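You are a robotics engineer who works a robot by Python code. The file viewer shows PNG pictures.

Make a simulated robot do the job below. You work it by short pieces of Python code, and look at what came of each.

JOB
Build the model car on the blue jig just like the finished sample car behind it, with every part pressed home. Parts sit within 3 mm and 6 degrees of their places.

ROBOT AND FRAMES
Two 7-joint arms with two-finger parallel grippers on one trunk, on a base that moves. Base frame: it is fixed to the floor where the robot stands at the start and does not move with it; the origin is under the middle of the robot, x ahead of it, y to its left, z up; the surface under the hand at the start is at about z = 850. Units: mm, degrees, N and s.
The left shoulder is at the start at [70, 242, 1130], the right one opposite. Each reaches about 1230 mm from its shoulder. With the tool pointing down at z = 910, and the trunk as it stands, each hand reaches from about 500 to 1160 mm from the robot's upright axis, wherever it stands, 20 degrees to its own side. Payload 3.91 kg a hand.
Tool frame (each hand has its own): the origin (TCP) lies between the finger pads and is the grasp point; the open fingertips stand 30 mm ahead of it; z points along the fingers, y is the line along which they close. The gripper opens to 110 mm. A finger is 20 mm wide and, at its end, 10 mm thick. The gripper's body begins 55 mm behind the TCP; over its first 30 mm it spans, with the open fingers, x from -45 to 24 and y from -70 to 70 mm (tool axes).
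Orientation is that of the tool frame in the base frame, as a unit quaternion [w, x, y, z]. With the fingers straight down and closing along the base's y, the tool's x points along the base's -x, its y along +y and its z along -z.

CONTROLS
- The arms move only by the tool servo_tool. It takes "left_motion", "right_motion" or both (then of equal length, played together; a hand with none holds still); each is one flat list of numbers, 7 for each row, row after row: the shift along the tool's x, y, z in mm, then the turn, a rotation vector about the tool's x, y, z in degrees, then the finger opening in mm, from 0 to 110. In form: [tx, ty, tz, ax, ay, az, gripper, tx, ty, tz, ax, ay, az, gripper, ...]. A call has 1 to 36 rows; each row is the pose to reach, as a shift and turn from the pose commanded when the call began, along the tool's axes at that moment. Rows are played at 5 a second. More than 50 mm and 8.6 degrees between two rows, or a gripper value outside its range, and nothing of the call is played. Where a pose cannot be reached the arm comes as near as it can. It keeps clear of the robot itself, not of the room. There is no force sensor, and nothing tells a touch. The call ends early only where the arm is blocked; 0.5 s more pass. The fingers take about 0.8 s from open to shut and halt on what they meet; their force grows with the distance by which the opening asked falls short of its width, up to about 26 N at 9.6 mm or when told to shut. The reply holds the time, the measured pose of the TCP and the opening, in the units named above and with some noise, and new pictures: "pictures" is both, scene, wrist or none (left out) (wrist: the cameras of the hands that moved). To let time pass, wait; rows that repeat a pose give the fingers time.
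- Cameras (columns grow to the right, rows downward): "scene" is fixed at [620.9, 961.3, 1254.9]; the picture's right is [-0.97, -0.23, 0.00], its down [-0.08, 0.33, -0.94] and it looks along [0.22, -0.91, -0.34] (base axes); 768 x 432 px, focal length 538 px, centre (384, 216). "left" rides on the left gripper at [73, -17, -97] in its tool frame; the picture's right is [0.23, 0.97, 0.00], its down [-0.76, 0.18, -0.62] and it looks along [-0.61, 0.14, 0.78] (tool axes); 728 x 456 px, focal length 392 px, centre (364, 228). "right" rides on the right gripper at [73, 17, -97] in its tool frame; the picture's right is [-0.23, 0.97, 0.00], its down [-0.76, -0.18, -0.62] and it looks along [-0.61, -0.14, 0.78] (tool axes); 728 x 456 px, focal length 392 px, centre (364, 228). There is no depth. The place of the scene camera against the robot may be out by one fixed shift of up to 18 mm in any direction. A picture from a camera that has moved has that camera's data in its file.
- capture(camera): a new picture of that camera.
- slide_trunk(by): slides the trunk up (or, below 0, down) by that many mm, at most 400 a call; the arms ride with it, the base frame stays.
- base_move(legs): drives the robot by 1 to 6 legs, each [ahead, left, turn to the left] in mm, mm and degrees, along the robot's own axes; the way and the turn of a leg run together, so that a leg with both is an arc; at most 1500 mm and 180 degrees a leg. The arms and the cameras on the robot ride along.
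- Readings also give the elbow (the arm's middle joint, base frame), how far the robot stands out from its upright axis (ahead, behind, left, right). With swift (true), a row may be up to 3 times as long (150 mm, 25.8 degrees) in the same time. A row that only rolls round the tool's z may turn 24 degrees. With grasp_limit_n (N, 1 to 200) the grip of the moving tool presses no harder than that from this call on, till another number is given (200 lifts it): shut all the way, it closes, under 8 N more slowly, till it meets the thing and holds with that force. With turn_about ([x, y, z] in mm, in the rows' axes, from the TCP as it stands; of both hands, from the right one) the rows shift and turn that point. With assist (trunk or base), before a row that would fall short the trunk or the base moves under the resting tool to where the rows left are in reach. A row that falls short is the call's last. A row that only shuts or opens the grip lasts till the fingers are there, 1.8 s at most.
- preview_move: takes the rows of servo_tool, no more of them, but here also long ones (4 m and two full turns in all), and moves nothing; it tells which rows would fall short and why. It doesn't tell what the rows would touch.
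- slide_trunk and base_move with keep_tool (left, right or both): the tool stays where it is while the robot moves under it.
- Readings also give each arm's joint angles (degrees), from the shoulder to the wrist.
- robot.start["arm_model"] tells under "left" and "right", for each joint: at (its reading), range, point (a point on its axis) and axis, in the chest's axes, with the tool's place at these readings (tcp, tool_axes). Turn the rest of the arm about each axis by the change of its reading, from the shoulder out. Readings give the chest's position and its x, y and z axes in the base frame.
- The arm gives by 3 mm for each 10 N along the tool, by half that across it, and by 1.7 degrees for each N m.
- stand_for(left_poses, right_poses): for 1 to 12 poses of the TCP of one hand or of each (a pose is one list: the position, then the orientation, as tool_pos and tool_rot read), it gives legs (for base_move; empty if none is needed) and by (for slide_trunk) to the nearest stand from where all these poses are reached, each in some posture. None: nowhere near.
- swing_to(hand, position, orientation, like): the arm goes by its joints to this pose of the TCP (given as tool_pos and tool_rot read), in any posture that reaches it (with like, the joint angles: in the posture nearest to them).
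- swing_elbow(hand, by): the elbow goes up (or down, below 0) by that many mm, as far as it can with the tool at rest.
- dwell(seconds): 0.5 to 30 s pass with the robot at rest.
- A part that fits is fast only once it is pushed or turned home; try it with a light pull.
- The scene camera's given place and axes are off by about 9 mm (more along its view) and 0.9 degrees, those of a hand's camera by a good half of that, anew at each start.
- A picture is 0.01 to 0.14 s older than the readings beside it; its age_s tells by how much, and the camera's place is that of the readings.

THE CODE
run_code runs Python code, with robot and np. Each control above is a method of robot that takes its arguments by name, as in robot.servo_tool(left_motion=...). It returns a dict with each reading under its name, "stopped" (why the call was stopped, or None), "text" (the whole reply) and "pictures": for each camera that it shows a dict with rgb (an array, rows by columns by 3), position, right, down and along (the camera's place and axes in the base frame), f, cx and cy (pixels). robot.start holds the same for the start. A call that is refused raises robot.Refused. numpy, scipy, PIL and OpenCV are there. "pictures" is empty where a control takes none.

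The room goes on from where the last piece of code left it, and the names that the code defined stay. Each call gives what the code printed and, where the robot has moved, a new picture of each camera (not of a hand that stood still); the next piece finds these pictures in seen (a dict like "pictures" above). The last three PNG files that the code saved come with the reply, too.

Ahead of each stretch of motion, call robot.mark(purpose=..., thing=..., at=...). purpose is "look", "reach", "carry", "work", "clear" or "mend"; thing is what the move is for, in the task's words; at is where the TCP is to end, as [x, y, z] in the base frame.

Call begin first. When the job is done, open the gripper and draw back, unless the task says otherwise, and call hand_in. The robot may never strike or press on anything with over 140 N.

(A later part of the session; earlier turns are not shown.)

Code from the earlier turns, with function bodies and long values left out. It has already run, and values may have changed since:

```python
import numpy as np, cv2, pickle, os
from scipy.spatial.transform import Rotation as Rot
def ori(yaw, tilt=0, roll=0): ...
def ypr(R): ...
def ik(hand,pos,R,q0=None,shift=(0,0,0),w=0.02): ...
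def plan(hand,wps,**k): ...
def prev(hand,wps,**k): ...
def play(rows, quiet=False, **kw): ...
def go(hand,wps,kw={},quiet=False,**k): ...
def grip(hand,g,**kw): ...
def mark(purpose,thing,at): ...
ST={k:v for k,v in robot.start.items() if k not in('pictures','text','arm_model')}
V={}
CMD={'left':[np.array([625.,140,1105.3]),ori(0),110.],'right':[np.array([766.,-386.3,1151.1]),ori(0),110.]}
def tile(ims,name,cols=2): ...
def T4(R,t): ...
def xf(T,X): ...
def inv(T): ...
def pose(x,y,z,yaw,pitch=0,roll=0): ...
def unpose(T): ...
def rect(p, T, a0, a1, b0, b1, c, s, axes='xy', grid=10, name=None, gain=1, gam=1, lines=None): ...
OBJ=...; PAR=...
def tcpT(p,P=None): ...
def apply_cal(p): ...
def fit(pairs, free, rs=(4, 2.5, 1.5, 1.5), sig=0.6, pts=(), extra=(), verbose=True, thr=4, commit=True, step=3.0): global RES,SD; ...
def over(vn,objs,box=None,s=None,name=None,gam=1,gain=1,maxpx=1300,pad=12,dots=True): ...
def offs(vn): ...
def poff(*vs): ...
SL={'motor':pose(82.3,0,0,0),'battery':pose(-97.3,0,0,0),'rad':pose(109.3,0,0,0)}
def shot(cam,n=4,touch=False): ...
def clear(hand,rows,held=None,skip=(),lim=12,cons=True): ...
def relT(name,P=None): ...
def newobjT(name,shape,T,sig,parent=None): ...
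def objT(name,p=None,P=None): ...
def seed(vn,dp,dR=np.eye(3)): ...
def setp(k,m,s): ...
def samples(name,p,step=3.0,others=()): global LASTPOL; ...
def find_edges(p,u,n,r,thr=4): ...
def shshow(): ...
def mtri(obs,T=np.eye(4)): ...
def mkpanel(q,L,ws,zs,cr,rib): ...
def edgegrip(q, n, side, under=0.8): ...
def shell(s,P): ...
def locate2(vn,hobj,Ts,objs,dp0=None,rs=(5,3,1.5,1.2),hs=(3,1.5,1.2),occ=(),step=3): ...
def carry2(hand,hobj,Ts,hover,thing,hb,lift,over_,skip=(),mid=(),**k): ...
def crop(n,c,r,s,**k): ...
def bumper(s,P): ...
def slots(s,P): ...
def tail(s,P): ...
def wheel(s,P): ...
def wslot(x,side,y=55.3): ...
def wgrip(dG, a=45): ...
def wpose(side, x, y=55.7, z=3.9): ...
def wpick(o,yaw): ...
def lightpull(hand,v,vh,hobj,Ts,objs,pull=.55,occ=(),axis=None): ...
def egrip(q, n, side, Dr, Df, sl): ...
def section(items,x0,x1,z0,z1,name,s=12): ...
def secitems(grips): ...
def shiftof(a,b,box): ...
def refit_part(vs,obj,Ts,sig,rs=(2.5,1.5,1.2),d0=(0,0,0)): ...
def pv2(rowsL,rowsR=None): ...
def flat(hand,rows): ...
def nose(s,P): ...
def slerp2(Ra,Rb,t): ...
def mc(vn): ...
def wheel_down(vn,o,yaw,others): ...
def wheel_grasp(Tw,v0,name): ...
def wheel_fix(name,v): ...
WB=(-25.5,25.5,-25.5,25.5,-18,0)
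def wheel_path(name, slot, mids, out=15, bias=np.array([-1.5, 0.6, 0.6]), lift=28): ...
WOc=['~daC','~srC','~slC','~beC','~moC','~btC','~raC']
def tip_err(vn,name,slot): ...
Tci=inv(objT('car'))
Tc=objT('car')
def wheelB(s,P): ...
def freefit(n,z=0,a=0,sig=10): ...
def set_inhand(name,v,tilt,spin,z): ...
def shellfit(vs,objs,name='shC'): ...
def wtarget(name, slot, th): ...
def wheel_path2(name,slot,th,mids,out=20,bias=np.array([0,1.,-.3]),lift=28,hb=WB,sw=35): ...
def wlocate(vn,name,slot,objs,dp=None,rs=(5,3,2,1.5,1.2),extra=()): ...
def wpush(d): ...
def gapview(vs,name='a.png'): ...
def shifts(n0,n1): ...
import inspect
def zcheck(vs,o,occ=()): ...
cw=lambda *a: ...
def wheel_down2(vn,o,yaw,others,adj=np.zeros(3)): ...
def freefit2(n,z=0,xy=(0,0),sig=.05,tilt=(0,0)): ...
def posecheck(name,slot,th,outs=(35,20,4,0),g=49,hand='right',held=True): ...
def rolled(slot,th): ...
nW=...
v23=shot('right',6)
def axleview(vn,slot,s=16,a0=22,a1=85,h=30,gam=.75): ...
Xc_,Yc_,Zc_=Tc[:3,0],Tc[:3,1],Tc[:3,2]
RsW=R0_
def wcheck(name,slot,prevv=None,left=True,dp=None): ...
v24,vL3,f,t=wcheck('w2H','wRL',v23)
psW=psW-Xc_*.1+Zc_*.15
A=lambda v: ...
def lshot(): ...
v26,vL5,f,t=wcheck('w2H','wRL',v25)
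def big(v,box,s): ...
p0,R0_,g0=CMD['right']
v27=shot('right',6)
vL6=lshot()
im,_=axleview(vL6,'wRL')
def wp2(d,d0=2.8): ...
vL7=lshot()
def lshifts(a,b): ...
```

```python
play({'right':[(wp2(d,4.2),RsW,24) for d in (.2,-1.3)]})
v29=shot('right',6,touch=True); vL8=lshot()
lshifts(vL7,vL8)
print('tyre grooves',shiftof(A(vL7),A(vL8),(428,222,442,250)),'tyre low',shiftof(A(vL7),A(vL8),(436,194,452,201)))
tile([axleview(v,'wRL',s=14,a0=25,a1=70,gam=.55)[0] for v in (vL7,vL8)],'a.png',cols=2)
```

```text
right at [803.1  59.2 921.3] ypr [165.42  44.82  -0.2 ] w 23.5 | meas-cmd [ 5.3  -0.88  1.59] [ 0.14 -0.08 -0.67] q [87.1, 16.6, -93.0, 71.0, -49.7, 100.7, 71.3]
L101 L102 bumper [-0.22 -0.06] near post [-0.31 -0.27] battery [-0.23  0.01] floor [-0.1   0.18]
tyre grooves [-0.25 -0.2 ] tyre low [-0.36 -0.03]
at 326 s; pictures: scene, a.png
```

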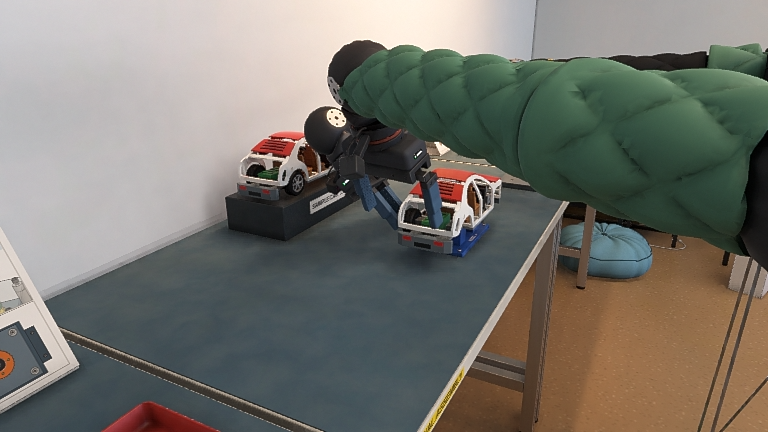

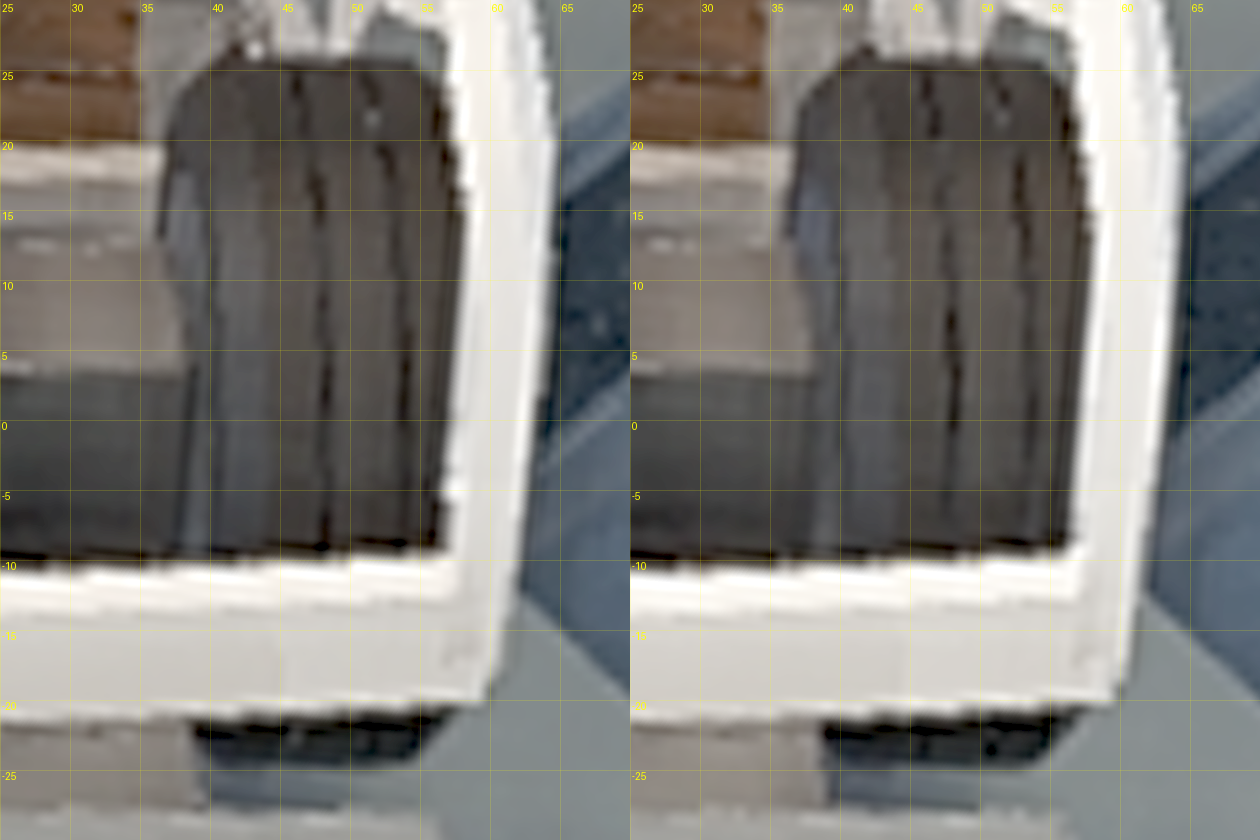

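```python
def wfit(vs,name,slot,y0,occ=(),tilt=.3):
    T=SL[slot].copy(); T[1,3]=y0*np.sign(T[1,3])
    newobjT(name,wheel,T,(1,1,3,10,tilt,tilt),'car'); OBJ[name]['fat']=0
    fit({v:[name]+list(occ) for v in vs},[name+'.'],rs=(5,3,2,1.5,1.2),step=1); E_=inv(SL[slot])@relT(name)
    print(vs,name,np.round(relT(name)[:3,3],2),'spin,tilts',np.round(unpose(E_)[3:],1))
newobjT('w2C',wheel,SL['wRL']@pose(0,0,2,0),(1,1,3,10,.3,.3),'car'); OBJ['w2C']['fat']=0
seed(v27,*offs(v24)); fit({v27:['car','jig','~shC','~w2C','slC','beC']+WOc[:2]},['v_'+v27+'.'],rs=(3,2,1.5,1.2),step=1.5); poff(v27)
wfit([v27],'w2C','wRL',57)
for v in ['R64','R66']:
    kp={k:PAR[k] for k in PAR if k.startswith('v_%s.'%v)}
    fit({v:['car','jig','~shC','~wFL','slC','beC']+WOc[:2]+['~rfC','~lvC']},['v_'+v+'.'],rs=(3,2,1.5,1.2),step=1.5); poff(v)
    wfit([v],'tw','wFL',54.5)
    PAR.update(kp); apply_cal(V[v])
newobjT('sh2',OBJ['shC']['shape'],relT('shC'),(1,2,1,2,1,1),'car')
for vl,vr in [(vL3,v24),(vL6,v27)]:
    newobjT('sh2',OBJ['shC']['shape'],relT('shC')@pose(0,0,0,0 if vl==vL3 else -.7),(1,2,1,2,1,1),'car')
    fit({vl:['sh2','~lvC','~rfC','~btC','~w2C'],vr:['sh2','~w2C']+WOc},['sh2.'],rs=(2.5,2,1.5,1.2),step=2); print(np.round(unpose(relT('sh2')),2))
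```

```text
R75/car 40/44 0.49 | R75/jig 151/183 0.31 | R75/slC 116/151 0.25 | R75/beC 22/23 0.23
R75 true-cmd [-0.37 -1.33 -1.08] [-0.02 -0.08 -0.25]
R75/w2C 241/243 0.21
['R75'] w2C [-93.04  56.49   4.43] spin,tilts [-0.   0.1 -0.3]
R64/car 69/71 0.29 | R64/jig 145/151 0.20 | R64/slC 144/154 0.42 | R64/beC 90/104 0.45
R64 true-cmd [ 0.5  -0.61 -0.24] [-0.3   0.36  0.11]
R64/tw 225/227 0.25
['R64'] tw [90.03 55.82  4.86] spin,tilts [-2.3 -0.3 -0.2]
R66/car 61/66 0.33 | R66/jig 146/150 0.20 | R66/slC 149/154 0.47 | R66/beC 92/106 0.44
R66 true-cmd [ 0.62 -0.51  0.35] [-0.3  0.3  0.1]
R66/tw 227/227 0.25
['R66'] tw [90.01 55.68  4.86] spin,tilts [-2.3  0.2 -0.3]
L97/sh2 232/283 0.28 | R72/sh2 227/248 0.24
[-0.9   0.25 -0.37  0.26 -0.04  0.09]
L100/sh2 263/309 0.51 | R75/sh2 217/240 0.31
[-1.08  0.04 -0.24 -1.37 -0.13 -0.44]
at 326 s; pictures: none, as the robot has not moved
```

```python
pF=psW+Xc_*183.6
mark('reach','wheel',pF+nW*6.6)
w=[(psW+nW*7,RsW,24,20),(psW+nW*17+Xc_*8,RsW,24,40),(pF+nW*17-Xc_*8,RsW,24),(pF+nW*13,RsW,24,25)]
print(prev('right',w,blend=5)); rr=plan('right',w,blend=5); clear('right',rr[2:],lim=20,cons=False)
print([np.round(xf(Tci,r[0])).tolist() for r in rr])
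play({'right':rr})
v30=shot('right',6); vL9=lshot(); lshifts(vL6,vL9); lshifts(vL8,vL9)
print('tyre grooves',shiftof(A(vL8),A(vL9),(428,222,442,250)))
seed(v30,*offs(v27)); fit({v30:['car','jig','~shC','~wFL','slC','beC','moC','raC','fbC']+WOc[:2]+['~rfC','~lvC']},['v_'+v30+'.'],rs=(4,3,2,1.5,1.2),step=1.5); poff(v30)
wfit([v30],'tw','wFL',55)
over(v30,['car','jig','tw','shC','fbC'],box=(0,60,728,380),s=2).save('a.png')
```

```text
(6, 'every row is in reach')
clearance (4 rows): {('fingers', 'car'): (7.8, 3)}
[[-93.0, 90.0, 20.0], [-55.0, 97.0, 20.0], [-12.0, 97.0, 20.0], [32.0, 97.0, 20.0], [75.0, 97.0, 20.0], [89.0, 93.0, 20.0]]
right at [ 766.4 -121.2  922.8] ypr [1.6544e+02 4.4910e+01 5.0000e-02] w 24.1 | meas-cmd [-0.67  0.29  1.18] [-0.01  0.05 -0.47] q [87.2, 34.1, -93.5, 84.3, -51.2, 103.3, 67.7]
L100 L103 bumper [ 0.05 -0.53] near post [ 0.   -0.41] battery [ 0.06 -0.44] floor [ 0.06 -0.12]
L102 L103 bumper [ 0.53 -0.8 ] near post [ 0.64 -0.74] battery [ 0.8 -0.8] floor [ 0.25 -0.59]
tyre grooves [0.59 0.07]
R78/car 110/171 0.21 | R78/jig 204/215 0.16 | R78/slC 66/74 0.30 | R78/beC 103/109 0.64 | R78/moC 56/69 0.35 | R78/fbC 58/60 0.19
R78 true-cmd [ 0.9  -1.16  0.94] [-0.08  0.36 -0.25]
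R78/tw 136/136 0.34
['R78'] tw [90.17 55.62  4.74] spin,tilts [-1.8  3.6 -0.2]
at 328 s; pictures: scene, right, a.png
```

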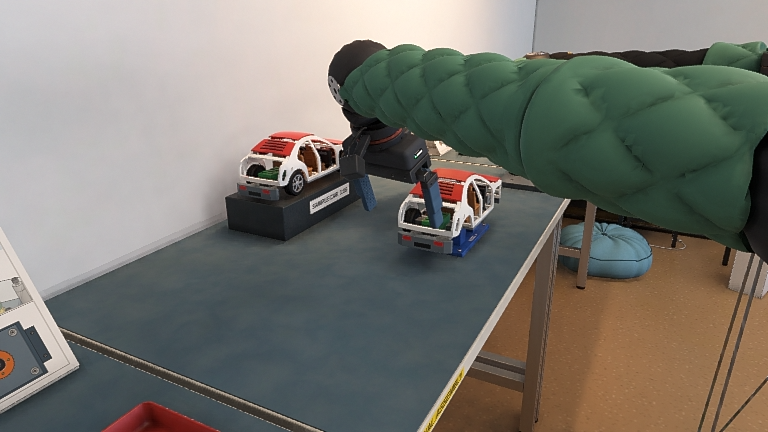

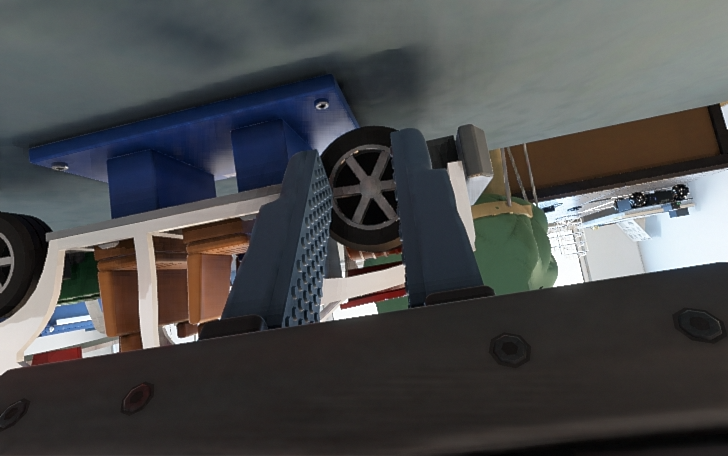

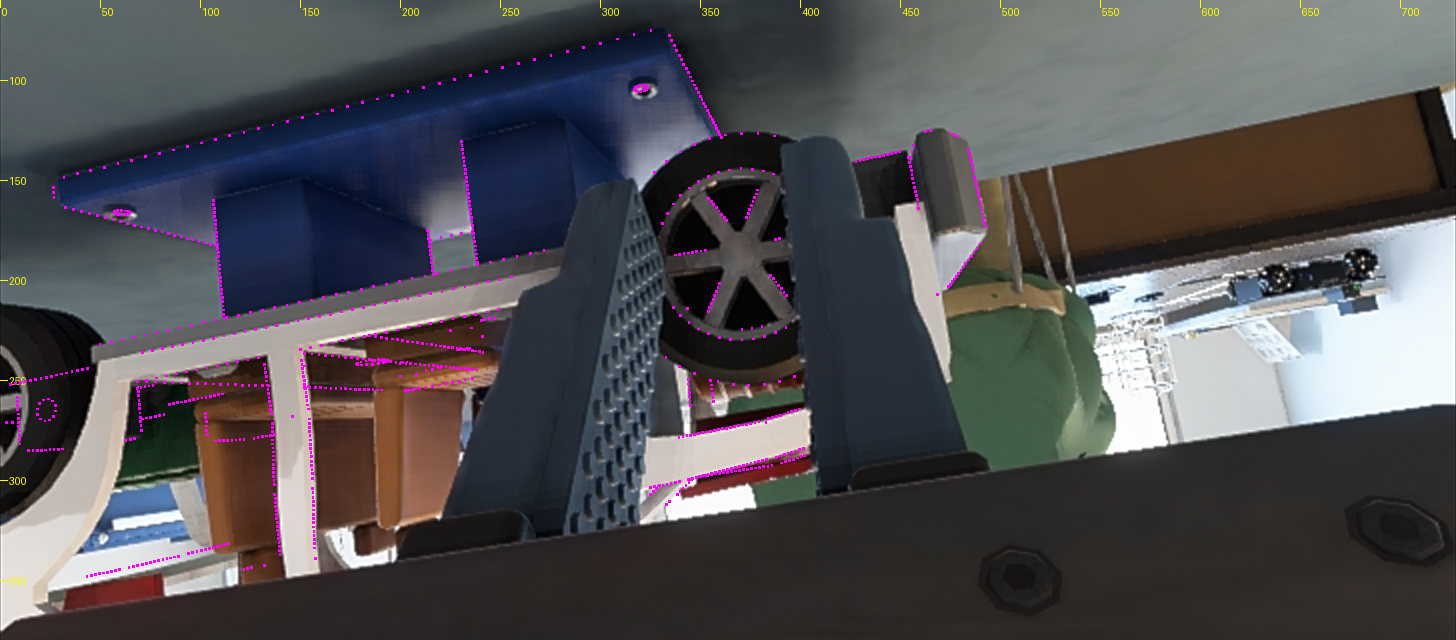

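```python
Ta=freefit2(v29,z=-6,xy=(0,1),sig=.05); Tb=freefit2(v30,z=-13,xy=(0,1),sig=.05)
gap=Ta[2,3]-Tb[2,3]; print('gap',gap)
p0=CMD['right'][0].copy(); pc_=p0-nW*gap
mark('work','wheel',pc_)
play({'right':[(pc_+nW*d-Zc_*max(0,-d)/3,RsW,24) for d in (3.5,.8,-1.5,-3.7,-5.6)]})
v31=shot('right',6,touch=True)
seed(v31,offs(v30)[0]+nW*5.6+Zc_*1.8,offs(v30)[1]); fit({v31:['car','jig','~shC','~wFL','slC','beC','moC','raC','fbC']+WOc[:2]+['~rfC','~lvC']},['v_'+v31+'.'],rs=(5,4,3,2,1.5,1.2),step=1.5); poff(v31)
print('hand moved',np.round(Tci[:3,:3]@(tcpT(V[v31])[:3,3]-tcpT(V[v30])[:3,3]),2))
wfit([v31],'tw','wFL',55)
```

```text
R77 ['R77/tmp', '165/167', '0.24'] [ 0.65  0.66 -5.87] depth -0.87 [ 0.03 -0.03  0.01]
R78 ['R78/tmp', '136/137', '0.13'] [  0.5    2.51 -15.01] depth -10.01 [-2.57  2.55 -0.06]
gap 9.141027283848821
right at [ 757.5 -119.3  923. ] ypr [1.6547e+02 4.4650e+01 1.0000e-02] w 24.1 | meas-cmd [ 4.73 -1.38  3.28] [-0.04 -0.21 -0.47] q [87.2, 34.7, -93.3, 86.3, -51.4, 102.3, 68.9]
R79/car 109/142 0.22 | R79/jig 198/210 0.20 | R79/slC 95/107 0.31 | R79/beC 96/106 0.44 | R79/moC 57/70 0.33 | R79/fbC 64/65 0.23
R79 true-cmd [ 6.28 -2.13  1.93] [-0.1   0.25 -0.44]
hand moved [-0.37 -9.29 -0.89]
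R79/tw 173/174 0.33
['R79'] tw [90.23 55.62  4.67] spin,tilts [-2.2  2.4 -0.1]
at 329 s; pictures: scene, right
```

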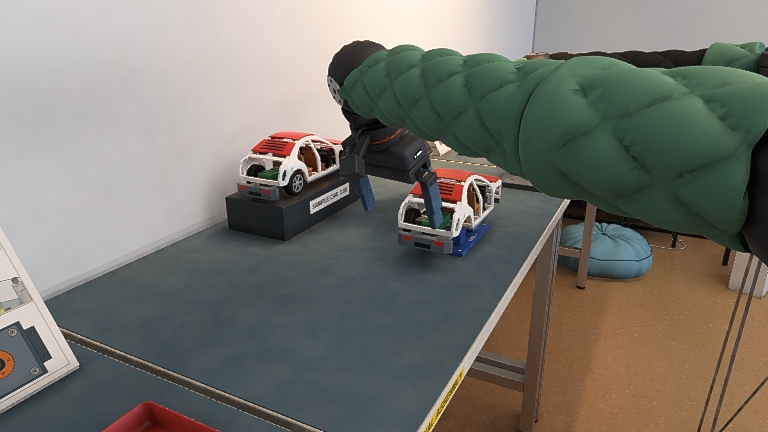

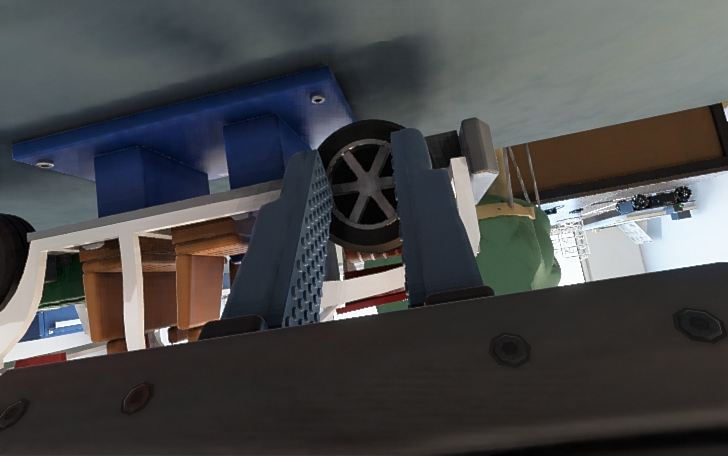

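```python
am=robot.start['arm_model']['right']; print([j['range'] for j in am['joints']] if 'joints' in am else am.keys())
print(ST['right_joint angles'])
def follow(poses,q0,shift=(0,0,0),n=14):
    # local IK along straight interpolations between poses
    q=np.array(q0,float); out=[]
    for (pa,Ra),(pb,Rb) in zip(poses,poses[1:]):
        worst=0; qs=[]
        for t in np.linspace(0,1,n+1)[1:]:
            q,e,_=ik('right',pa+(pb-pa)*t,slerp2(Ra,Rb,t),q,shift); worst=max(worst,e); qs.append(q)
        out.append((np.round(q).astype(int).tolist(),round(worst,1),int(np.abs(np.diff(qs,axis=0)).max())))
    return out
GW=wgrip(2.9)
for yaw in (-134,-74,-14):
  T3=wpick('w3T',yaw)@GW
  for slot,th in (('wRR',0),('wRR',60),('wFR',0),('wFR',60)):
    p,R,n,sp=wtarget('w2H',slot,th)
    print(yaw,slot,th,'turn',round(np.degrees(np.linalg.norm(Rot.from_matrix(R@T3[:3,:3].T).as_rotvec()))),np.round(ypr(R)),follow([(CMD['right'][0],CMD['right'][1]),(T3[:3,3],T3[:3,:3]),(p+n*35,R),(p,R)],ST['right_joint angles']))
```

```text
dict_keys(['at', 'range', 'point', 'axis', 'slides', 'tcp', 'tool_axes'])
[87.2, 34.7, -93.3, 86.3, -51.4, 102.3, 68.9]
-134 wRR 0 turn 138 [-14.  45.  -0.] [([81, 98, -94, 130, -80, 36, -25], np.float64(0.0), 14), ([101, 11, -109, 124, -126, 99, -51], np.float64(0.0), 8), ([101, 13, -109, 122, -127, 96, -55], np.float64(0.0), 0)]
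-134 wRR 60 turn 104 [-55.  21.  68.] [([81, 98, -94, 130, -80, 36, -25], np.float64(0.0), 14), ([134, -15, -147, 134, -164, 72, 52], np.float64(31.1), 41), ([131, -7, -145, 131, -164, 69, 43], np.float64(33.8), 1)]
-134 wFR 0 turn 138 [-14.  45.  -0.] [([81, 98, -94, 130, -80, 36, -25], np.float64(0.0), 14), ([96, 34, -108, 142, -136, 102, -57], np.float64(0.0), 7), ([96, 36, -108, 139, -137, 99, -61], np.float64(0.0), 0)]
-134 wFR 60 turn 104 [-55.  21.  68.] [([81, 98, -94, 130, -80, 36, -25], np.float64(0.0), 14), ([-4, -12, -7, 144, -164, 77, -135], np.float64(38.6), 42), ([0, -3, -9, 144, -164, 77, -126], np.float64(28.9), 0)]
-74 wRR 0 turn 104 [-14.  45.  -0.] [([69, 85, -78, 111, -49, 77, -89], np.float64(0.0), 14), ([90, 14, -100, 124, -133, 107, -59], np.float64(0.0), 7), ([91, 16, -100, 122, -134, 104, -62], np.float64(0.0), 0)]
-74 wRR 60 turn 90 [-55.  21.  68.] [([69, 85, -78, 111, -49, 77, -89], np.float64(0.0), 14), ([134, -15, -147, 134, -164, 72, 52], np.float64(26.8), 59), ([131, -7, -145, 131, -164, 69, 43], np.float64(33.8), 1)]
-74 wFR 0 turn 104 [-14.  45.  -0.] [([69, 85, -78, 111, -49, 77, -89], np.float64(0.0), 14), ([83, 36, -96, 142, -141, 110, -66], np.float64(0.0), 7), ([84, 38, -96, 139, -142, 106, -69], np.float64(0.0), 0)]
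-74 wFR 60 turn 90 [-55.  21.  68.] [([69, 85, -78, 111, -49, 77, -89], np.float64(0.0), 14), ([-4, -11, -7, 144, -164, 77, -134], np.float64(32.4), 70), ([0, -3, -9, 144, -164, 77, -126], np.float64(28.9), 0)]
-14 wRR 0 turn 90 [-14.  45.  -0.] [([116, 54, -147, 87, -43, 101, 172], np.float64(218.3), 25), ([126, -3, -129, 124, 66, -72, 144], np.float64(282.1), 121), ([125, -1, -130, 122, 65, -70, 141], np.float64(0.0), 0)]
-14 wRR 60 turn 105 [-55.  21.  68.] [([116, 54, -147, 87, -43, 101, 172], np.float64(218.3), 25), ([83, 28, -105, 135, 2, -80, 163], np.float64(236.3), 112), ([84, 30, -105, 132, 3, -75, 163], np.float64(0.0), 0)]
-14 wFR 0 turn 90 [-14.  45.  -0.] [([116, 54, -147, 87, -43, 101, 172], np.float64(218.3), 25), ([125, 17, -135, 142, 52, -77, 145], np.float64(295.0), 107), ([126, 18, -137, 139, 51, -74, 141], np.float64(0.0), 0)]
-14 wFR 60 turn 105 [-55.  21.  68.] [([116, 54, -147, 87, -43, 101, 172], np.float64(218.3), 25), ([76, 54, -102, 144, -5, -64, 156], np.float64(234.3), 111), ([76, 56, -101, 144, -3, -63, 154], np.float64(28.5), 0)]
at 329 s; pictures: none, as the robot has not moved
```

```python
Tside=Tc@T4(np.array([[1,0,0],[0,0,-1],[0,1,0.]]),[0,0,0])
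ims=[rect(V[n],Tside,45,145,-25,55,-y,8,grid=10,gam=.8) for n,y in (('R53',54),(v31,53),('R66',54),('R50',54))]
tile(ims,'a.png',cols=2)
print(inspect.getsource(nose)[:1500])
```

```text
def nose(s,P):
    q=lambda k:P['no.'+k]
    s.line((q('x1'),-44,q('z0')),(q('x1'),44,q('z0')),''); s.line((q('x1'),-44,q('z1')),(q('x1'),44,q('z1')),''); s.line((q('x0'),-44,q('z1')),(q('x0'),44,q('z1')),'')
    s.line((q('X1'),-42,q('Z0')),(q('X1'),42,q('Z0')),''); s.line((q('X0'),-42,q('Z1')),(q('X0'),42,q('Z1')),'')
at 329 s; pictures: a.png
```

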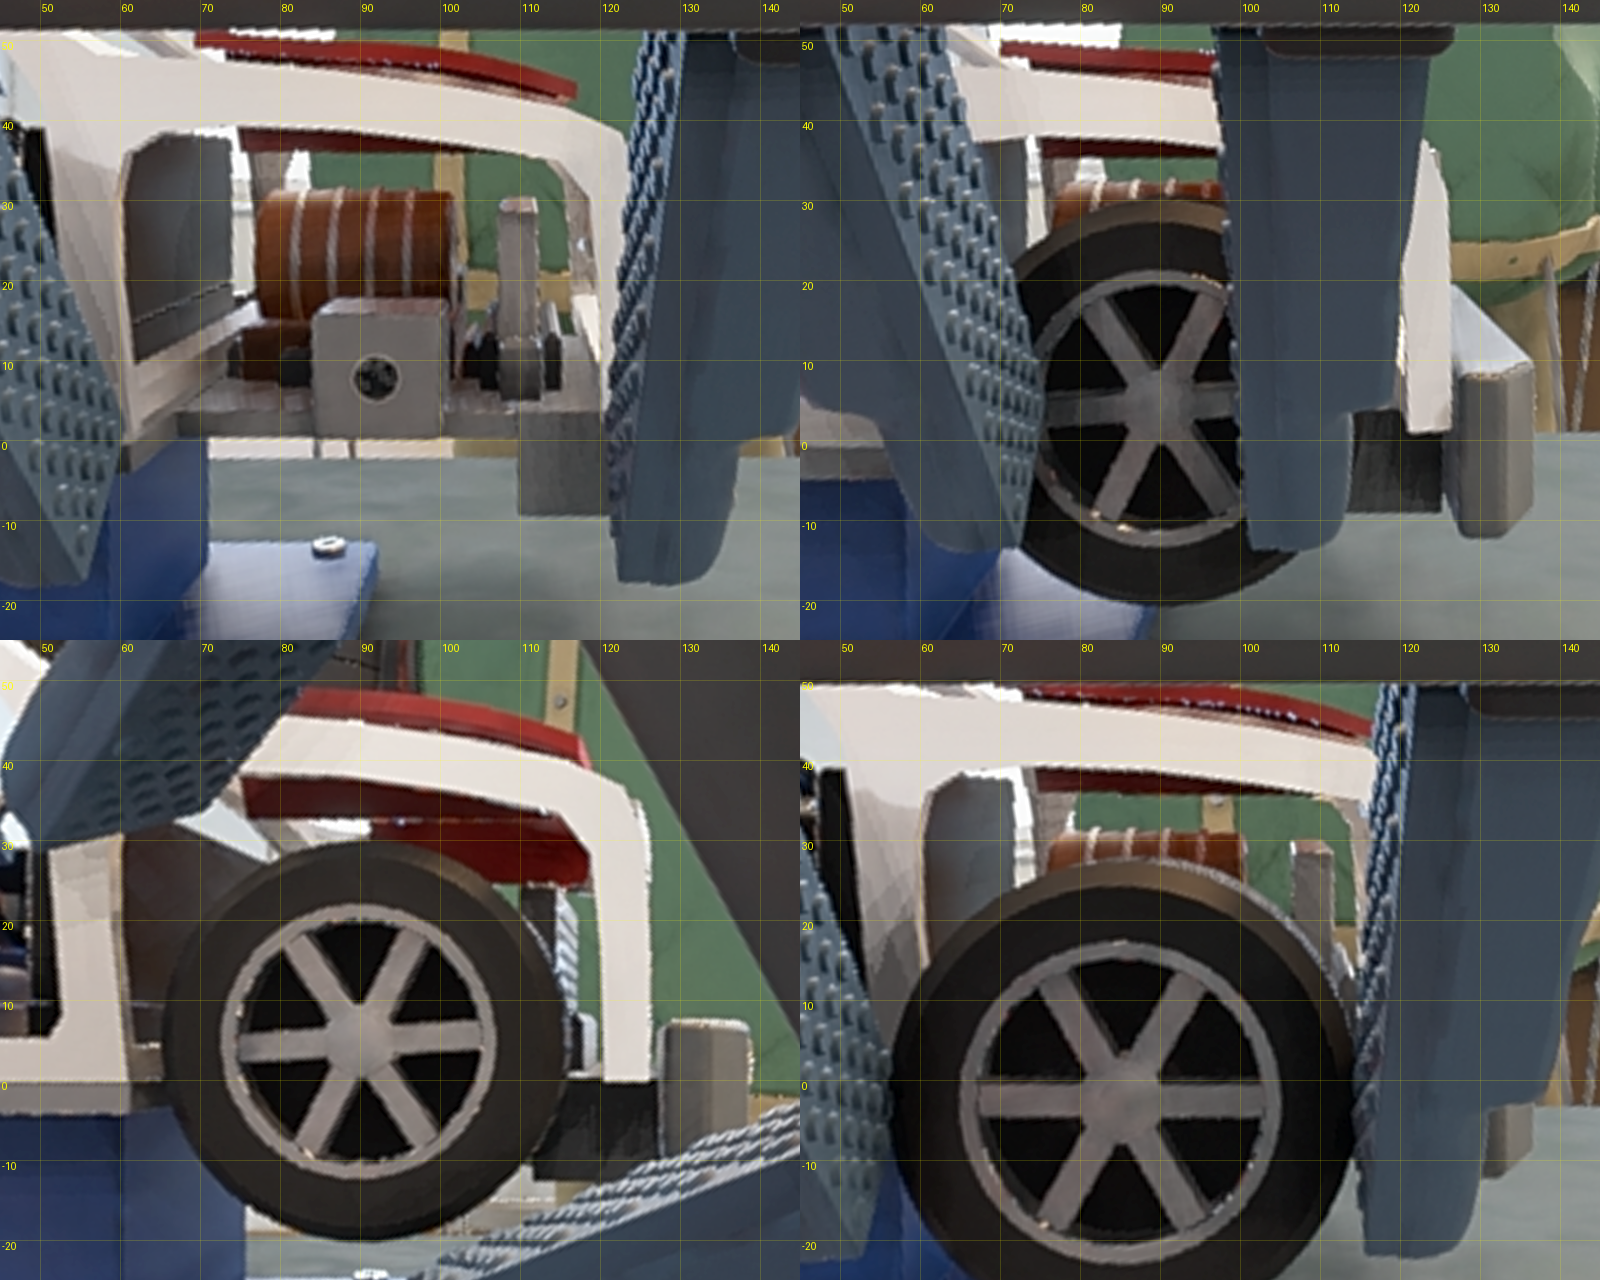

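```python
def pv3(poses):
    p0,R0_,g=CMD['right']; rows=[]
    for (pa,Ra),(pb,Rb) in zip([(p0,R0_)]+poses,poses):
        k=max(1,int(np.ceil(np.degrees(np.linalg.norm(Rot.from_matrix(Rb@Ra.T).as_rotvec()))/25)))
        rows+=[(pa+(pb-pa)*t,slerp2(Ra,Rb,t),g) for t in np.linspace(0,1,k+1)[1:]]
    r=robot.preview_move(right_motion=flat('right',rows)); return r
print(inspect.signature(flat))
am=robot.start['arm_model']['right']; print(np.round(am['range']))
for slot,th in (('wRR',0),('wFR',0),('wFR',-20),('wFR',-30),('wFR',35),('wFR',45)):
    p,R,n,sp=wtarget('w2H',slot,th)
    T3=objT('w3T')@pose(0,0,0,0); 
    yaw=min([-74+60*k-th for k in (-1,0,1)],key=lambda y:abs(y+74)); Rp=ori(yaw,-45); pp_=objT('w3T')[:3,3]+[0,0,-2.9]-Rp@np.array([-10,0,30.])
    print(slot,th,'pick yaw',yaw,follow([(CMD['right'][0],CMD['right'][1]),(pp_,Rp),(p+n*35,R),(p,R)],ST['right_joint angles']))
```

```text
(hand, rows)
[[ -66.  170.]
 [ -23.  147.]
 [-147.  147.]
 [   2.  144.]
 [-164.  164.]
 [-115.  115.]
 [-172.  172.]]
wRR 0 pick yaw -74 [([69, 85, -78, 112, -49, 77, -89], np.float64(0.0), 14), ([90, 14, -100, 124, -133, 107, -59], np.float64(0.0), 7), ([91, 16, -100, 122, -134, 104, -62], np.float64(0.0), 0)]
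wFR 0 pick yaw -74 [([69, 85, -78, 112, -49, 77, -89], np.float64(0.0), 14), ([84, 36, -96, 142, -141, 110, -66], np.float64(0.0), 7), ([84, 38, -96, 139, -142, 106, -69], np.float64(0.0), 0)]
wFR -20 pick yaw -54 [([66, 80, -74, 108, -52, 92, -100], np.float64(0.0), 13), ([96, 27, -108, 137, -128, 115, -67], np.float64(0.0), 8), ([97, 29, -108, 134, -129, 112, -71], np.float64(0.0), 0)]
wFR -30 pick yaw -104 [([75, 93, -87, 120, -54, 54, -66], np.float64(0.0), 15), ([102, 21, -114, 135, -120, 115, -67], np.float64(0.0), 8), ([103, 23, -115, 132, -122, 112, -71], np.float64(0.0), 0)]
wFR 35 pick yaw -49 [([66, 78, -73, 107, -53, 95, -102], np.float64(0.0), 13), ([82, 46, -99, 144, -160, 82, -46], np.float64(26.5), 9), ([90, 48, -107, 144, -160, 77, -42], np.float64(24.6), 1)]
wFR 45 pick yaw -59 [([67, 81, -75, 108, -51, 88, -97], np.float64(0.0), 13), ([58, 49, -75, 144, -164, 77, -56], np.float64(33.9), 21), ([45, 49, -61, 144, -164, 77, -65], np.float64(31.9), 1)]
at 329 s; pictures: none, as the robot has not moved
```

```python
GW=wgrip(2.9); Tw3=wpick('w3T',-74); Th=Tw3@GW; Rh=Th[:3,:3]; bT=np.array([-1.5,.6,1.0]); ph=Th[:3,3]+[0,0,22]-bT
print(np.round(ph,1),np.round(ypr(Rh),1),np.round(xf(Tci,ph)))
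p0,R0_,g0=CMD['right']
w=[(pc_+nW*3,R0_,24,30),(pc_+nW*17+Xc_*6+Zc_*4,R0_,24,45),(cw(200,92,55),slerp2(R0_,Rh,.25),40),(cw(380,25,75),slerp2(R0_,Rh,.8),58),(ph+[0,0,14],Rh,58),(ph,Rh,58,40)]
print(prev('right',w,blend=10)); rr=plan('right',w,blend=10); clear('right',rr[2:],lim=20,cons=False)
print([np.round(xf(Tci,r[0])).tolist() for r in rr])
```

```text
[ 583.8 -463.5  925.9] [-73.6 -45.    0. ] [465.  -2.  25.]
(20, 'every row is in reach')
clearance (18 rows): {('fingers', 'car'): (9.3, 0), ('fingers', 'tray'): (18.3, 17)}
[[92.0, 94.0, 22.0], [114.0, 99.0, 30.0], [138.0, 97.0, 37.0], [161.0, 95.0, 44.0], [185.0, 93.0, 50.0], [206.0, 90.0, 56.0], [224.0, 83.0, 58.0], [243.0, 76.0, 60.0], [261.0, 69.0, 62.0], [279.0, 63.0, 64.0], [297.0, 56.0, 66.0], [315.0, 49.0, 68.0], [334.0, 42.0, 70.0], [352.0, 35.0, 72.0], [370.0, 29.0, 74.0], [391.0, 22.0, 70.0], [415.0, 14.0, 60.0], [438.0, 7.0, 50.0], [462.0, -1.0, 39.0], [465.0, -2.0, 25.0]]
at 329 s; pictures: scene
```

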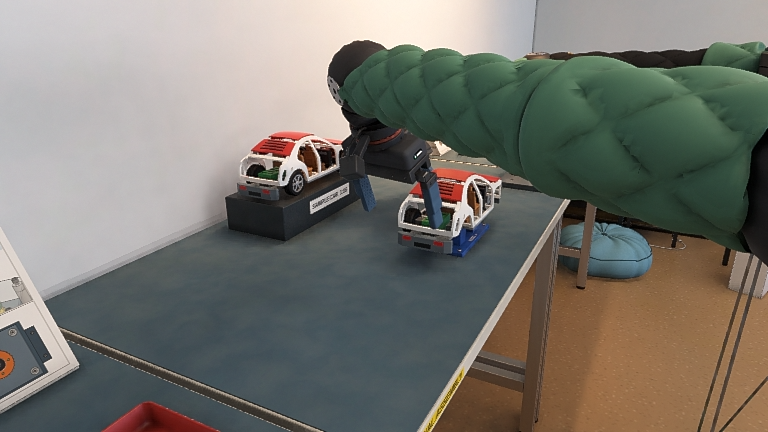

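```python
mark('reach','wheel',ph)
play({'right':[(pc_+nW*2,R0_,24)]+rr})
vh3=shot('right',6); T=freefit2(vh3,z=-24,xy=(0,0),sig=3)
```

```text
right at [ 582.4 -461.4  927.3] ypr [-73.89 -45.31  -0.24] w 58.0 | meas-cmd [-1.37  2.13  1.41] [ 0.25  0.25 -0.13] q [64.3, 85.1, -70.9, 111.8, -49.3, 78.8, -86.5]
R80 ['R80/tmp', '226/227', '0.10'] [ 2.000e-02 -3.800e-01 -2.347e+01] depth -18.47 [-0.5  -0.1   0.86]
at 335 s; pictures: scene, right
```

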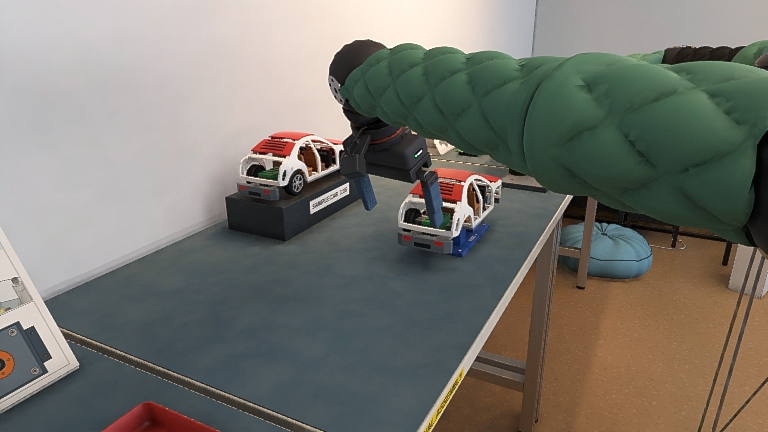

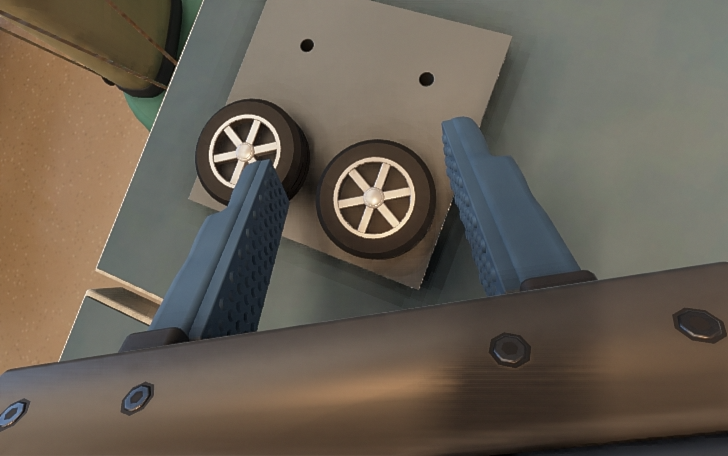

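```python
p0,R0_,g0=CMD['right']; p1=p0+Tw3[:3,:3]@np.array([0,-.3,0])-[0,0,22.7]
mark('reach','wheel',p1)
go('right',[(p1+[0,0,9],R0_,58,30),(p1,R0_,58,10)],blend=5)
v40=shot('right',6); T=freefit2(v40,z=-.7,xy=(0,0),sig=3)
```

```text
right at [ 581.4 -462.6  905.6] ypr [-73.89 -45.31  -0.24] w 58.0 | meas-cmd [-2.46  1.22  2.41] [ 0.25  0.25 -0.13] q [62.7, 84.8, -71.6, 111.4, -50.1, 77.4, -88.0]
R81 ['R81/tmp', '251/251', '0.13'] [ 0.63 -0.38 -1.11] depth 3.89 [-0.47  0.16  1.01]
at 335 s; pictures: scene, right
```

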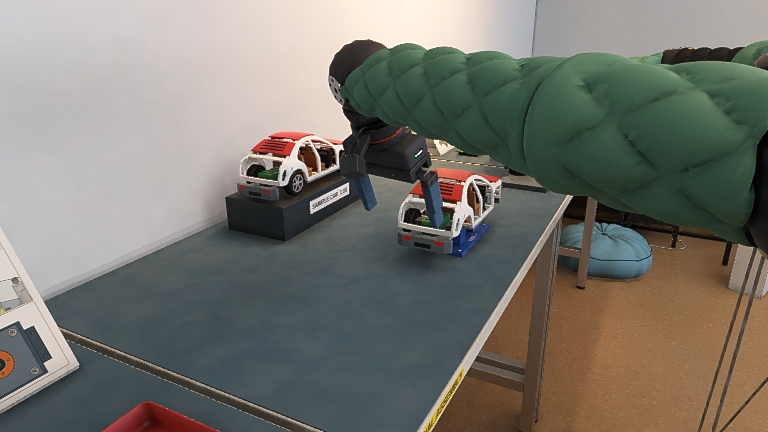

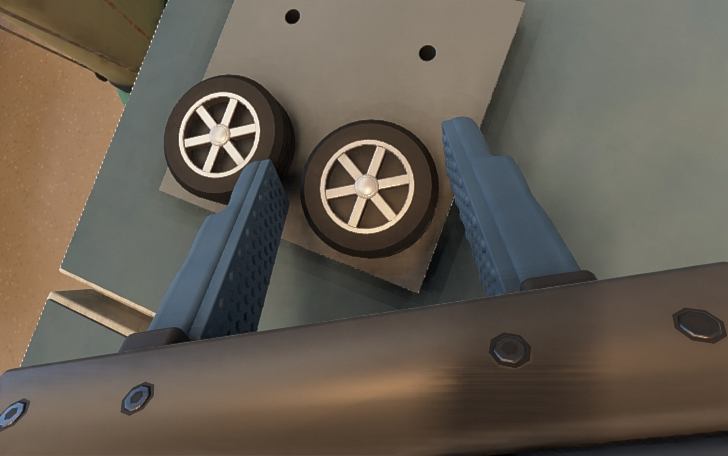

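```python
p0,R0_,g0=CMD['right']; d=Tw3[:3,:3]@np.array([.55,-.15,-.3])
play({'right':[(p0+d,R0_,54)]},quiet=True)
grip('right',0,grasp_limit_n=200)
p0,R0_,g0=CMD['right']
mark('carry','wheel',xf(Tc,np.array([-93.5,-83,19.5])))
play({'right':[(p0+[0,0,2.5],R0_,0),(p0+[0,0,7],R0_,0)]})
v41=shot('right',6); T=freefit2(v41,z=-1.2,xy=(0,0),sig=3)
set_inhand('w3H',v41,(0,0),T and 0 if False else -.4,T[2,3])
```

```text
right at [ 581.8 -462.7  905.1] ypr [-74.11 -45.16  -0.53] w 49.0 | meas-cmd [-2.63  1.11  2.21] [ 0.05  0.4  -0.15] q [62.7, 84.6, -71.5, 111.2, -50.3, 77.6, -87.8]
right at [ 581.5 -461.3  912.7] ypr [-74.11 -45.16  -0.53] w 49.0 | meas-cmd [-2.93  2.51  2.81] [ 0.05  0.4  -0.15] q [63.0, 84.8, -71.1, 111.5, -50.1, 78.0, -87.3]
R82 ['R82/tmp', '243/244', '0.13'] [-0.08  0.13 -0.93] depth 4.07 [-0.58 -0.06  1.47]
R82/w3H 242/244 0.19
in hand [-0.11  0.22 -1.13] depth 3.87 tip [ -0.11   0.23 -30.73]
at 338 s; pictures: scene, right
```

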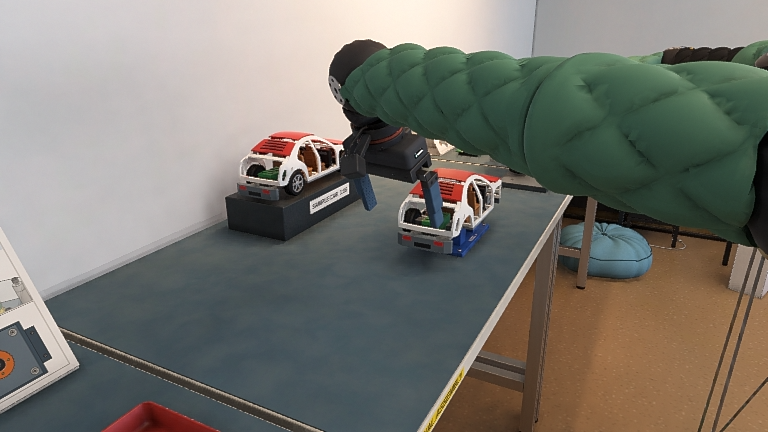

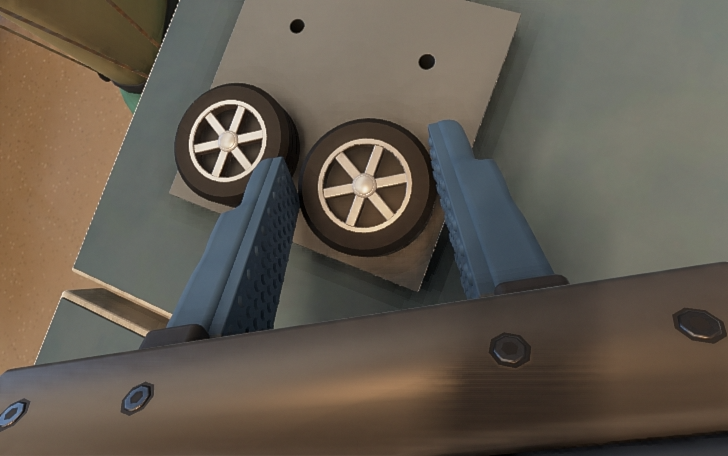

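```python
bN=np.array([-1.,0.,0.])
rows,pT,RT,nW=wheel_path2('w3H','wRR',0,[((385,-25,66),.25),((200,-112,52),.92),((40,-118,36),1)],out=20,bias=bN,lift=28,sw=37)
q=np.array(ST['right_joint angles'])
for r in rows:
    q,e,_=ik('right',r[0],r[1],q); print(np.round(q).astype(int),round(e,1))
```

```text
spoke error -0.4
(25, 'right hand would fall short: row 13, 14, 15 (row 13: joint 4 at its end (1 is at the shoulder); short by 21.0 mm and 7.0 degrees; another posture of the arm reaches the last pose; with assist the robot looks for a place from which the rows are in reach)') [-93.7 -80.1  19.1] [-14.   45.1  -0. ]
clearance (47 rows): {('held', 'tray'): (17.4, 0), ('held', 'car'): (2.8, 46), ('fingers', 'car'): (16.9, 46)}
clearance (42 rows): {('held', 'tray'): (6.4, 0), ('held', 'car'): (6.5, 28)}
hand gap 106.0
[453.0, -9.0, -4.0] [445.0, -11.0, 15.0] [424.0, -16.0, 22.0] [402.0, -20.0, 30.0] [380.0, -25.0, 37.0] [360.0, -32.0, 37.0] [341.0, -39.0, 35.0] [322.0, -46.0, 34.0] [303.0, -53.0, 34.0] [283.0, -60.0, 33.0] [263.0, -67.0, 33.0] [243.0, -74.0, 34.0] [223.0, -81.0, 34.0] [199.0, -89.0, 35.0] [160.0, -90.0, 32.0] [117.0, -92.0, 28.0] [73.0, -93.0, 24.0] [36.0, -94.0, 21.0] [10.0, -93.0, 18.0] [-14.0, -93.0, 15.0] [-38.0, -93.0, 12.0] [-62.0, -93.0, 9.0] [-85.0, -93.0, 6.0] [-94.0, -83.0, 5.0] [-94.0, -76.0, 5.0] [ 64  85 -71 111 -50  79 -87] 0.0
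[ 65  84 -70 113 -51  80 -85] 0.0
[ 67  83 -69 116 -58  79 -84] 0.0
[ 68  82 -68 120 -64  80 -82] 0.0
[ 70  80 -68 123 -70  80 -80] 0.0
[ 71  78 -68 127 -77  81 -79] 0.0
[ 72  76 -68 130 -84  82 -77] 0.0
[ 72  74 -69 134 -91  84 -75] 0.0
[ 73  71 -70 137 -98  86 -74] 0.0
[  74   68  -71  140 -105   89  -73] 0.0
[  75   64  -73  142 -112   93  -72] 0.0
[  77   61  -77  144 -119   96  -72] 2.9
[  84   56  -87  144 -124   97  -71] 16.4
[  91   51  -96  144 -128   98  -68] 25.6
[  93   45 -100  144 -131  100  -64] 12.1
[  93   39 -101  143 -133  103  -61] 0.0
[  93   32 -101  140 -134  105  -60] 0.0
[  92   28 -101  137 -134  106  -59] 0.0
[  92   25 -101  134 -134  107  -59] 0.0
[  91   22 -101  132 -133  107  -59] 0.0
[  91   19 -100  129 -133  107  -59] 0.0
[  91   17 -100  127 -133  107  -59] 0.0
[  90   14 -100  124 -133  107  -59] 0.0
[  90   14 -100  123 -133  106  -60] 0.0
[  91   14 -100  122 -133  105  -60] 0.0
at 338 s; pictures: scene
```

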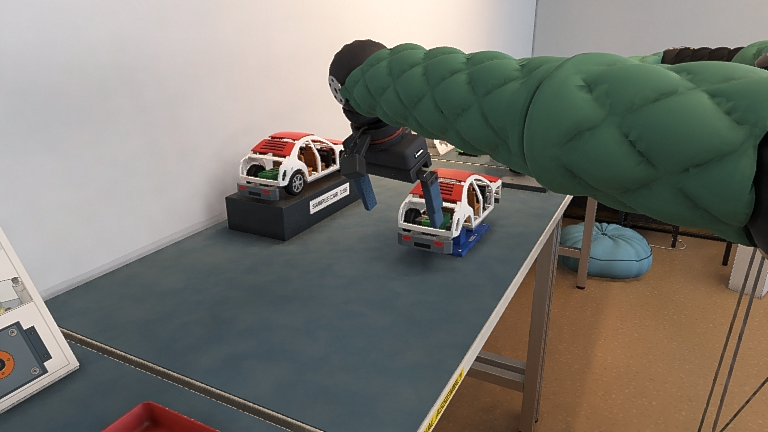

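```python
rows,pT,RT,nW=wheel_path2('w3H','wRR',0,[((385,-15,72),.25),((190,-62,108),.95),((65,-116,72),1)],out=20,bias=bN,lift=28,sw=38)
q=np.array(ST['right_joint angles']); L=[]
for r in rows:
    q,e,_=ik('right',r[0],r[1],q); L.append((int(q[3]),int(q[5]),round(e)))
print(L)
```

```text
spoke error -0.4
(26, 'every row is in reach') [-93.7 -80.1  19.1] [-14.   45.1  -0. ]
clearance (49 rows): {('held', 'tray'): (18.2, 0), ('fingers', 'car'): (16.9, 48), ('held', 'car'): (0.1, 28)}
clearance (44 rows): {('held', 'tray'): (7.3, 0), ('held', 'car'): (6.7, 31)}
hand gap 106.0
[453.0, -9.0, -3.0] [445.0, -10.0, 16.0] [423.0, -12.0, 25.0] [400.0, -14.0, 35.0] [379.0, -15.0, 44.0] [359.0, -17.0, 48.0] [339.0, -20.0, 52.0] [320.0, -22.0, 57.0] [300.0, -24.0, 62.0] [279.0, -27.0, 67.0] [259.0, -29.0, 72.0] [238.0, -32.0, 78.0] [217.0, -35.0, 84.0] [194.0, -38.0, 90.0] [162.0, -51.0, 84.0] [123.0, -67.0, 73.0] [83.0, -84.0, 63.0] [53.0, -92.0, 53.0] [29.0, -92.0, 46.0] [6.0, -92.0, 38.0] [-17.0, -93.0, 30.0] [-41.0, -93.0, 22.0] [-64.0, -93.0, 15.0] [-86.0, -93.0, 7.0] [-94.0, -83.0, 5.0] [-94.0, -76.0, 5.0] [(111, 79, 0), (112, 79, 0), (115, 79, 0), (119, 80, 0), (122, 81, 0), (125, 82, 0), (128, 83, 0), (130, 85, 0), (133, 88, 0), (135, 91, 0), (137, 94, 0), (139, 97, 0), (141, 100, 0), (142, 103, 0), (142, 107, 0), (141, 110, 0), (140, 113, 0), (138, 114, 0), (136, 114, 0), (133, 114, 0), (131, 114, 0), (129, 114, 0), (126, 114, 0), (124, 114, 0), (122, 113, 0), (122, 112, 0)]
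at 338 s; pictures: scene
```

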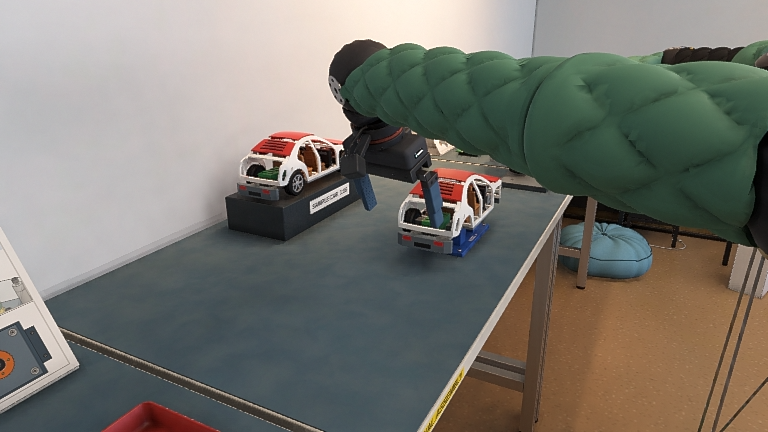

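```python
rows,pT,RT,nW=wheel_path2('w3H','wRR',0,[((385,-15,74),.25),((190,-68,120),.97),((80,-124,92),1)],out=20,bias=bN,lift=28,sw=39)
q=np.array(ST['right_joint angles']); L=[]
for r in rows:
    q,e,_=ik('right',r[0],r[1],q); L.append((int(q[3]),int(q[5]),round(e)))
print(L)
dense=[]
for a,b in zip(rows,rows[1:]): dense+=[((a[0]*(1-t)+b[0]*t)+bN,slerp2(a[1],b[1],t),49) for t in (0,.33,.67)]
clear('right',dense[6:-9],('w3H',WB,49),lim=25,cons=False)
```

```text
spoke error -0.4
(27, 'every row is in reach') [-93.7 -80.1  19.1] [-14.   45.1  -0. ]
clearance (51 rows): {('held', 'tray'): (18.4, 0), ('held', 'car'): (2.8, 50), ('fingers', 'car'): (16.9, 50)}
clearance (46 rows): {('held', 'tray'): (7.4, 0), ('held', 'car'): (10.0, 45)}
hand gap 106.0
[453.0, -9.0, -3.0] [445.0, -10.0, 16.0] [423.0, -12.0, 26.0] [401.0, -14.0, 36.0] [380.0, -15.0, 45.0] [360.0, -18.0, 51.0] [341.0, -21.0, 56.0] [322.0, -23.0, 61.0] [303.0, -26.0, 67.0] [283.0, -29.0, 73.0] [264.0, -32.0, 79.0] [244.0, -35.0, 86.0] [223.0, -38.0, 93.0] [203.0, -42.0, 100.0] [175.0, -52.0, 101.0] [137.0, -71.0, 92.0] [99.0, -90.0, 82.0] [69.0, -99.0, 73.0] [46.0, -99.0, 63.0] [24.0, -98.0, 54.0] [1.0, -97.0, 44.0] [-21.0, -97.0, 35.0] [-44.0, -96.0, 26.0] [-66.0, -95.0, 16.0] [-87.0, -94.0, 7.0] [-94.0, -83.0, 5.0] [-94.0, -76.0, 5.0] [(111, 79, 0), (112, 79, 0), (115, 79, 0), (119, 80, 0), (122, 81, 0), (125, 82, 0), (128, 84, 0), (130, 86, 0), (133, 88, 0), (135, 91, 0), (138, 94, 0), (139, 97, 0), (141, 100, 0), (142, 103, 0), (143, 107, 0), (143, 111, 0), (142, 114, 0), (140, 114, 0), (138, 114, 0), (136, 114, 0), (133, 114, 0), (131, 114, 0), (129, 114, 0), (126, 113, 0), (124, 113, 0), (122, 112, 0), (122, 111, 0)]
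clearance (63 rows): {('held', 'tray'): (24.1, 0), ('held', 'car'): (13.5, 40)}
at 338 s; pictures: scene
```

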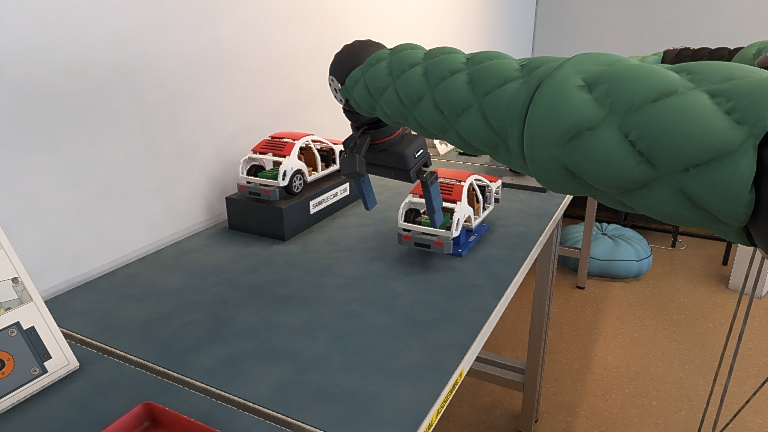

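```python
mark('carry','wheel',pT)
r=play({'right':rows}); print(r['stopped'])
v42=shot('right',6); vL10=lshot(); lshifts(vL9,vL10)
T=freefit2(v42,z=-1.2,xy=(0,.3),sig=3)
seed(v42,mc(v42)[0]+[0,-1,-.6],Rot.from_rotvec(mc(v42)[1],degrees=True).as_matrix())
im1=over(v42,['car','jig','shC','w3H']+WOc,box=(0,60,728,380),s=2)
tile([im1,axleview(vL10,'wRR',s=12,a0=22,a1=85)[0]],'a.png',cols=1)
```

```text
right at [626.  104.1 920.1] ypr [-14.17  44.68  -0.26] w 49.0 | meas-cmd [1.06 1.54 0.24] [-0.05  0.49 -0.3 ] q [100.0, 12.5, -108.4, 122.7, -127.4, 97.9, -53.2]
None
L103 L104 bumper [0.99 0.7 ] near post [ 0.74 -0.7 ] battery [0.16 0.62] floor [-1.95 -3.76]
R83 ['R83/tmp', '242/244', '0.17'] [-0.04  0.11 -1.02] depth 3.98 [-0.63  0.29  2.02]
at 345 s; pictures: scene, right, a.png
```

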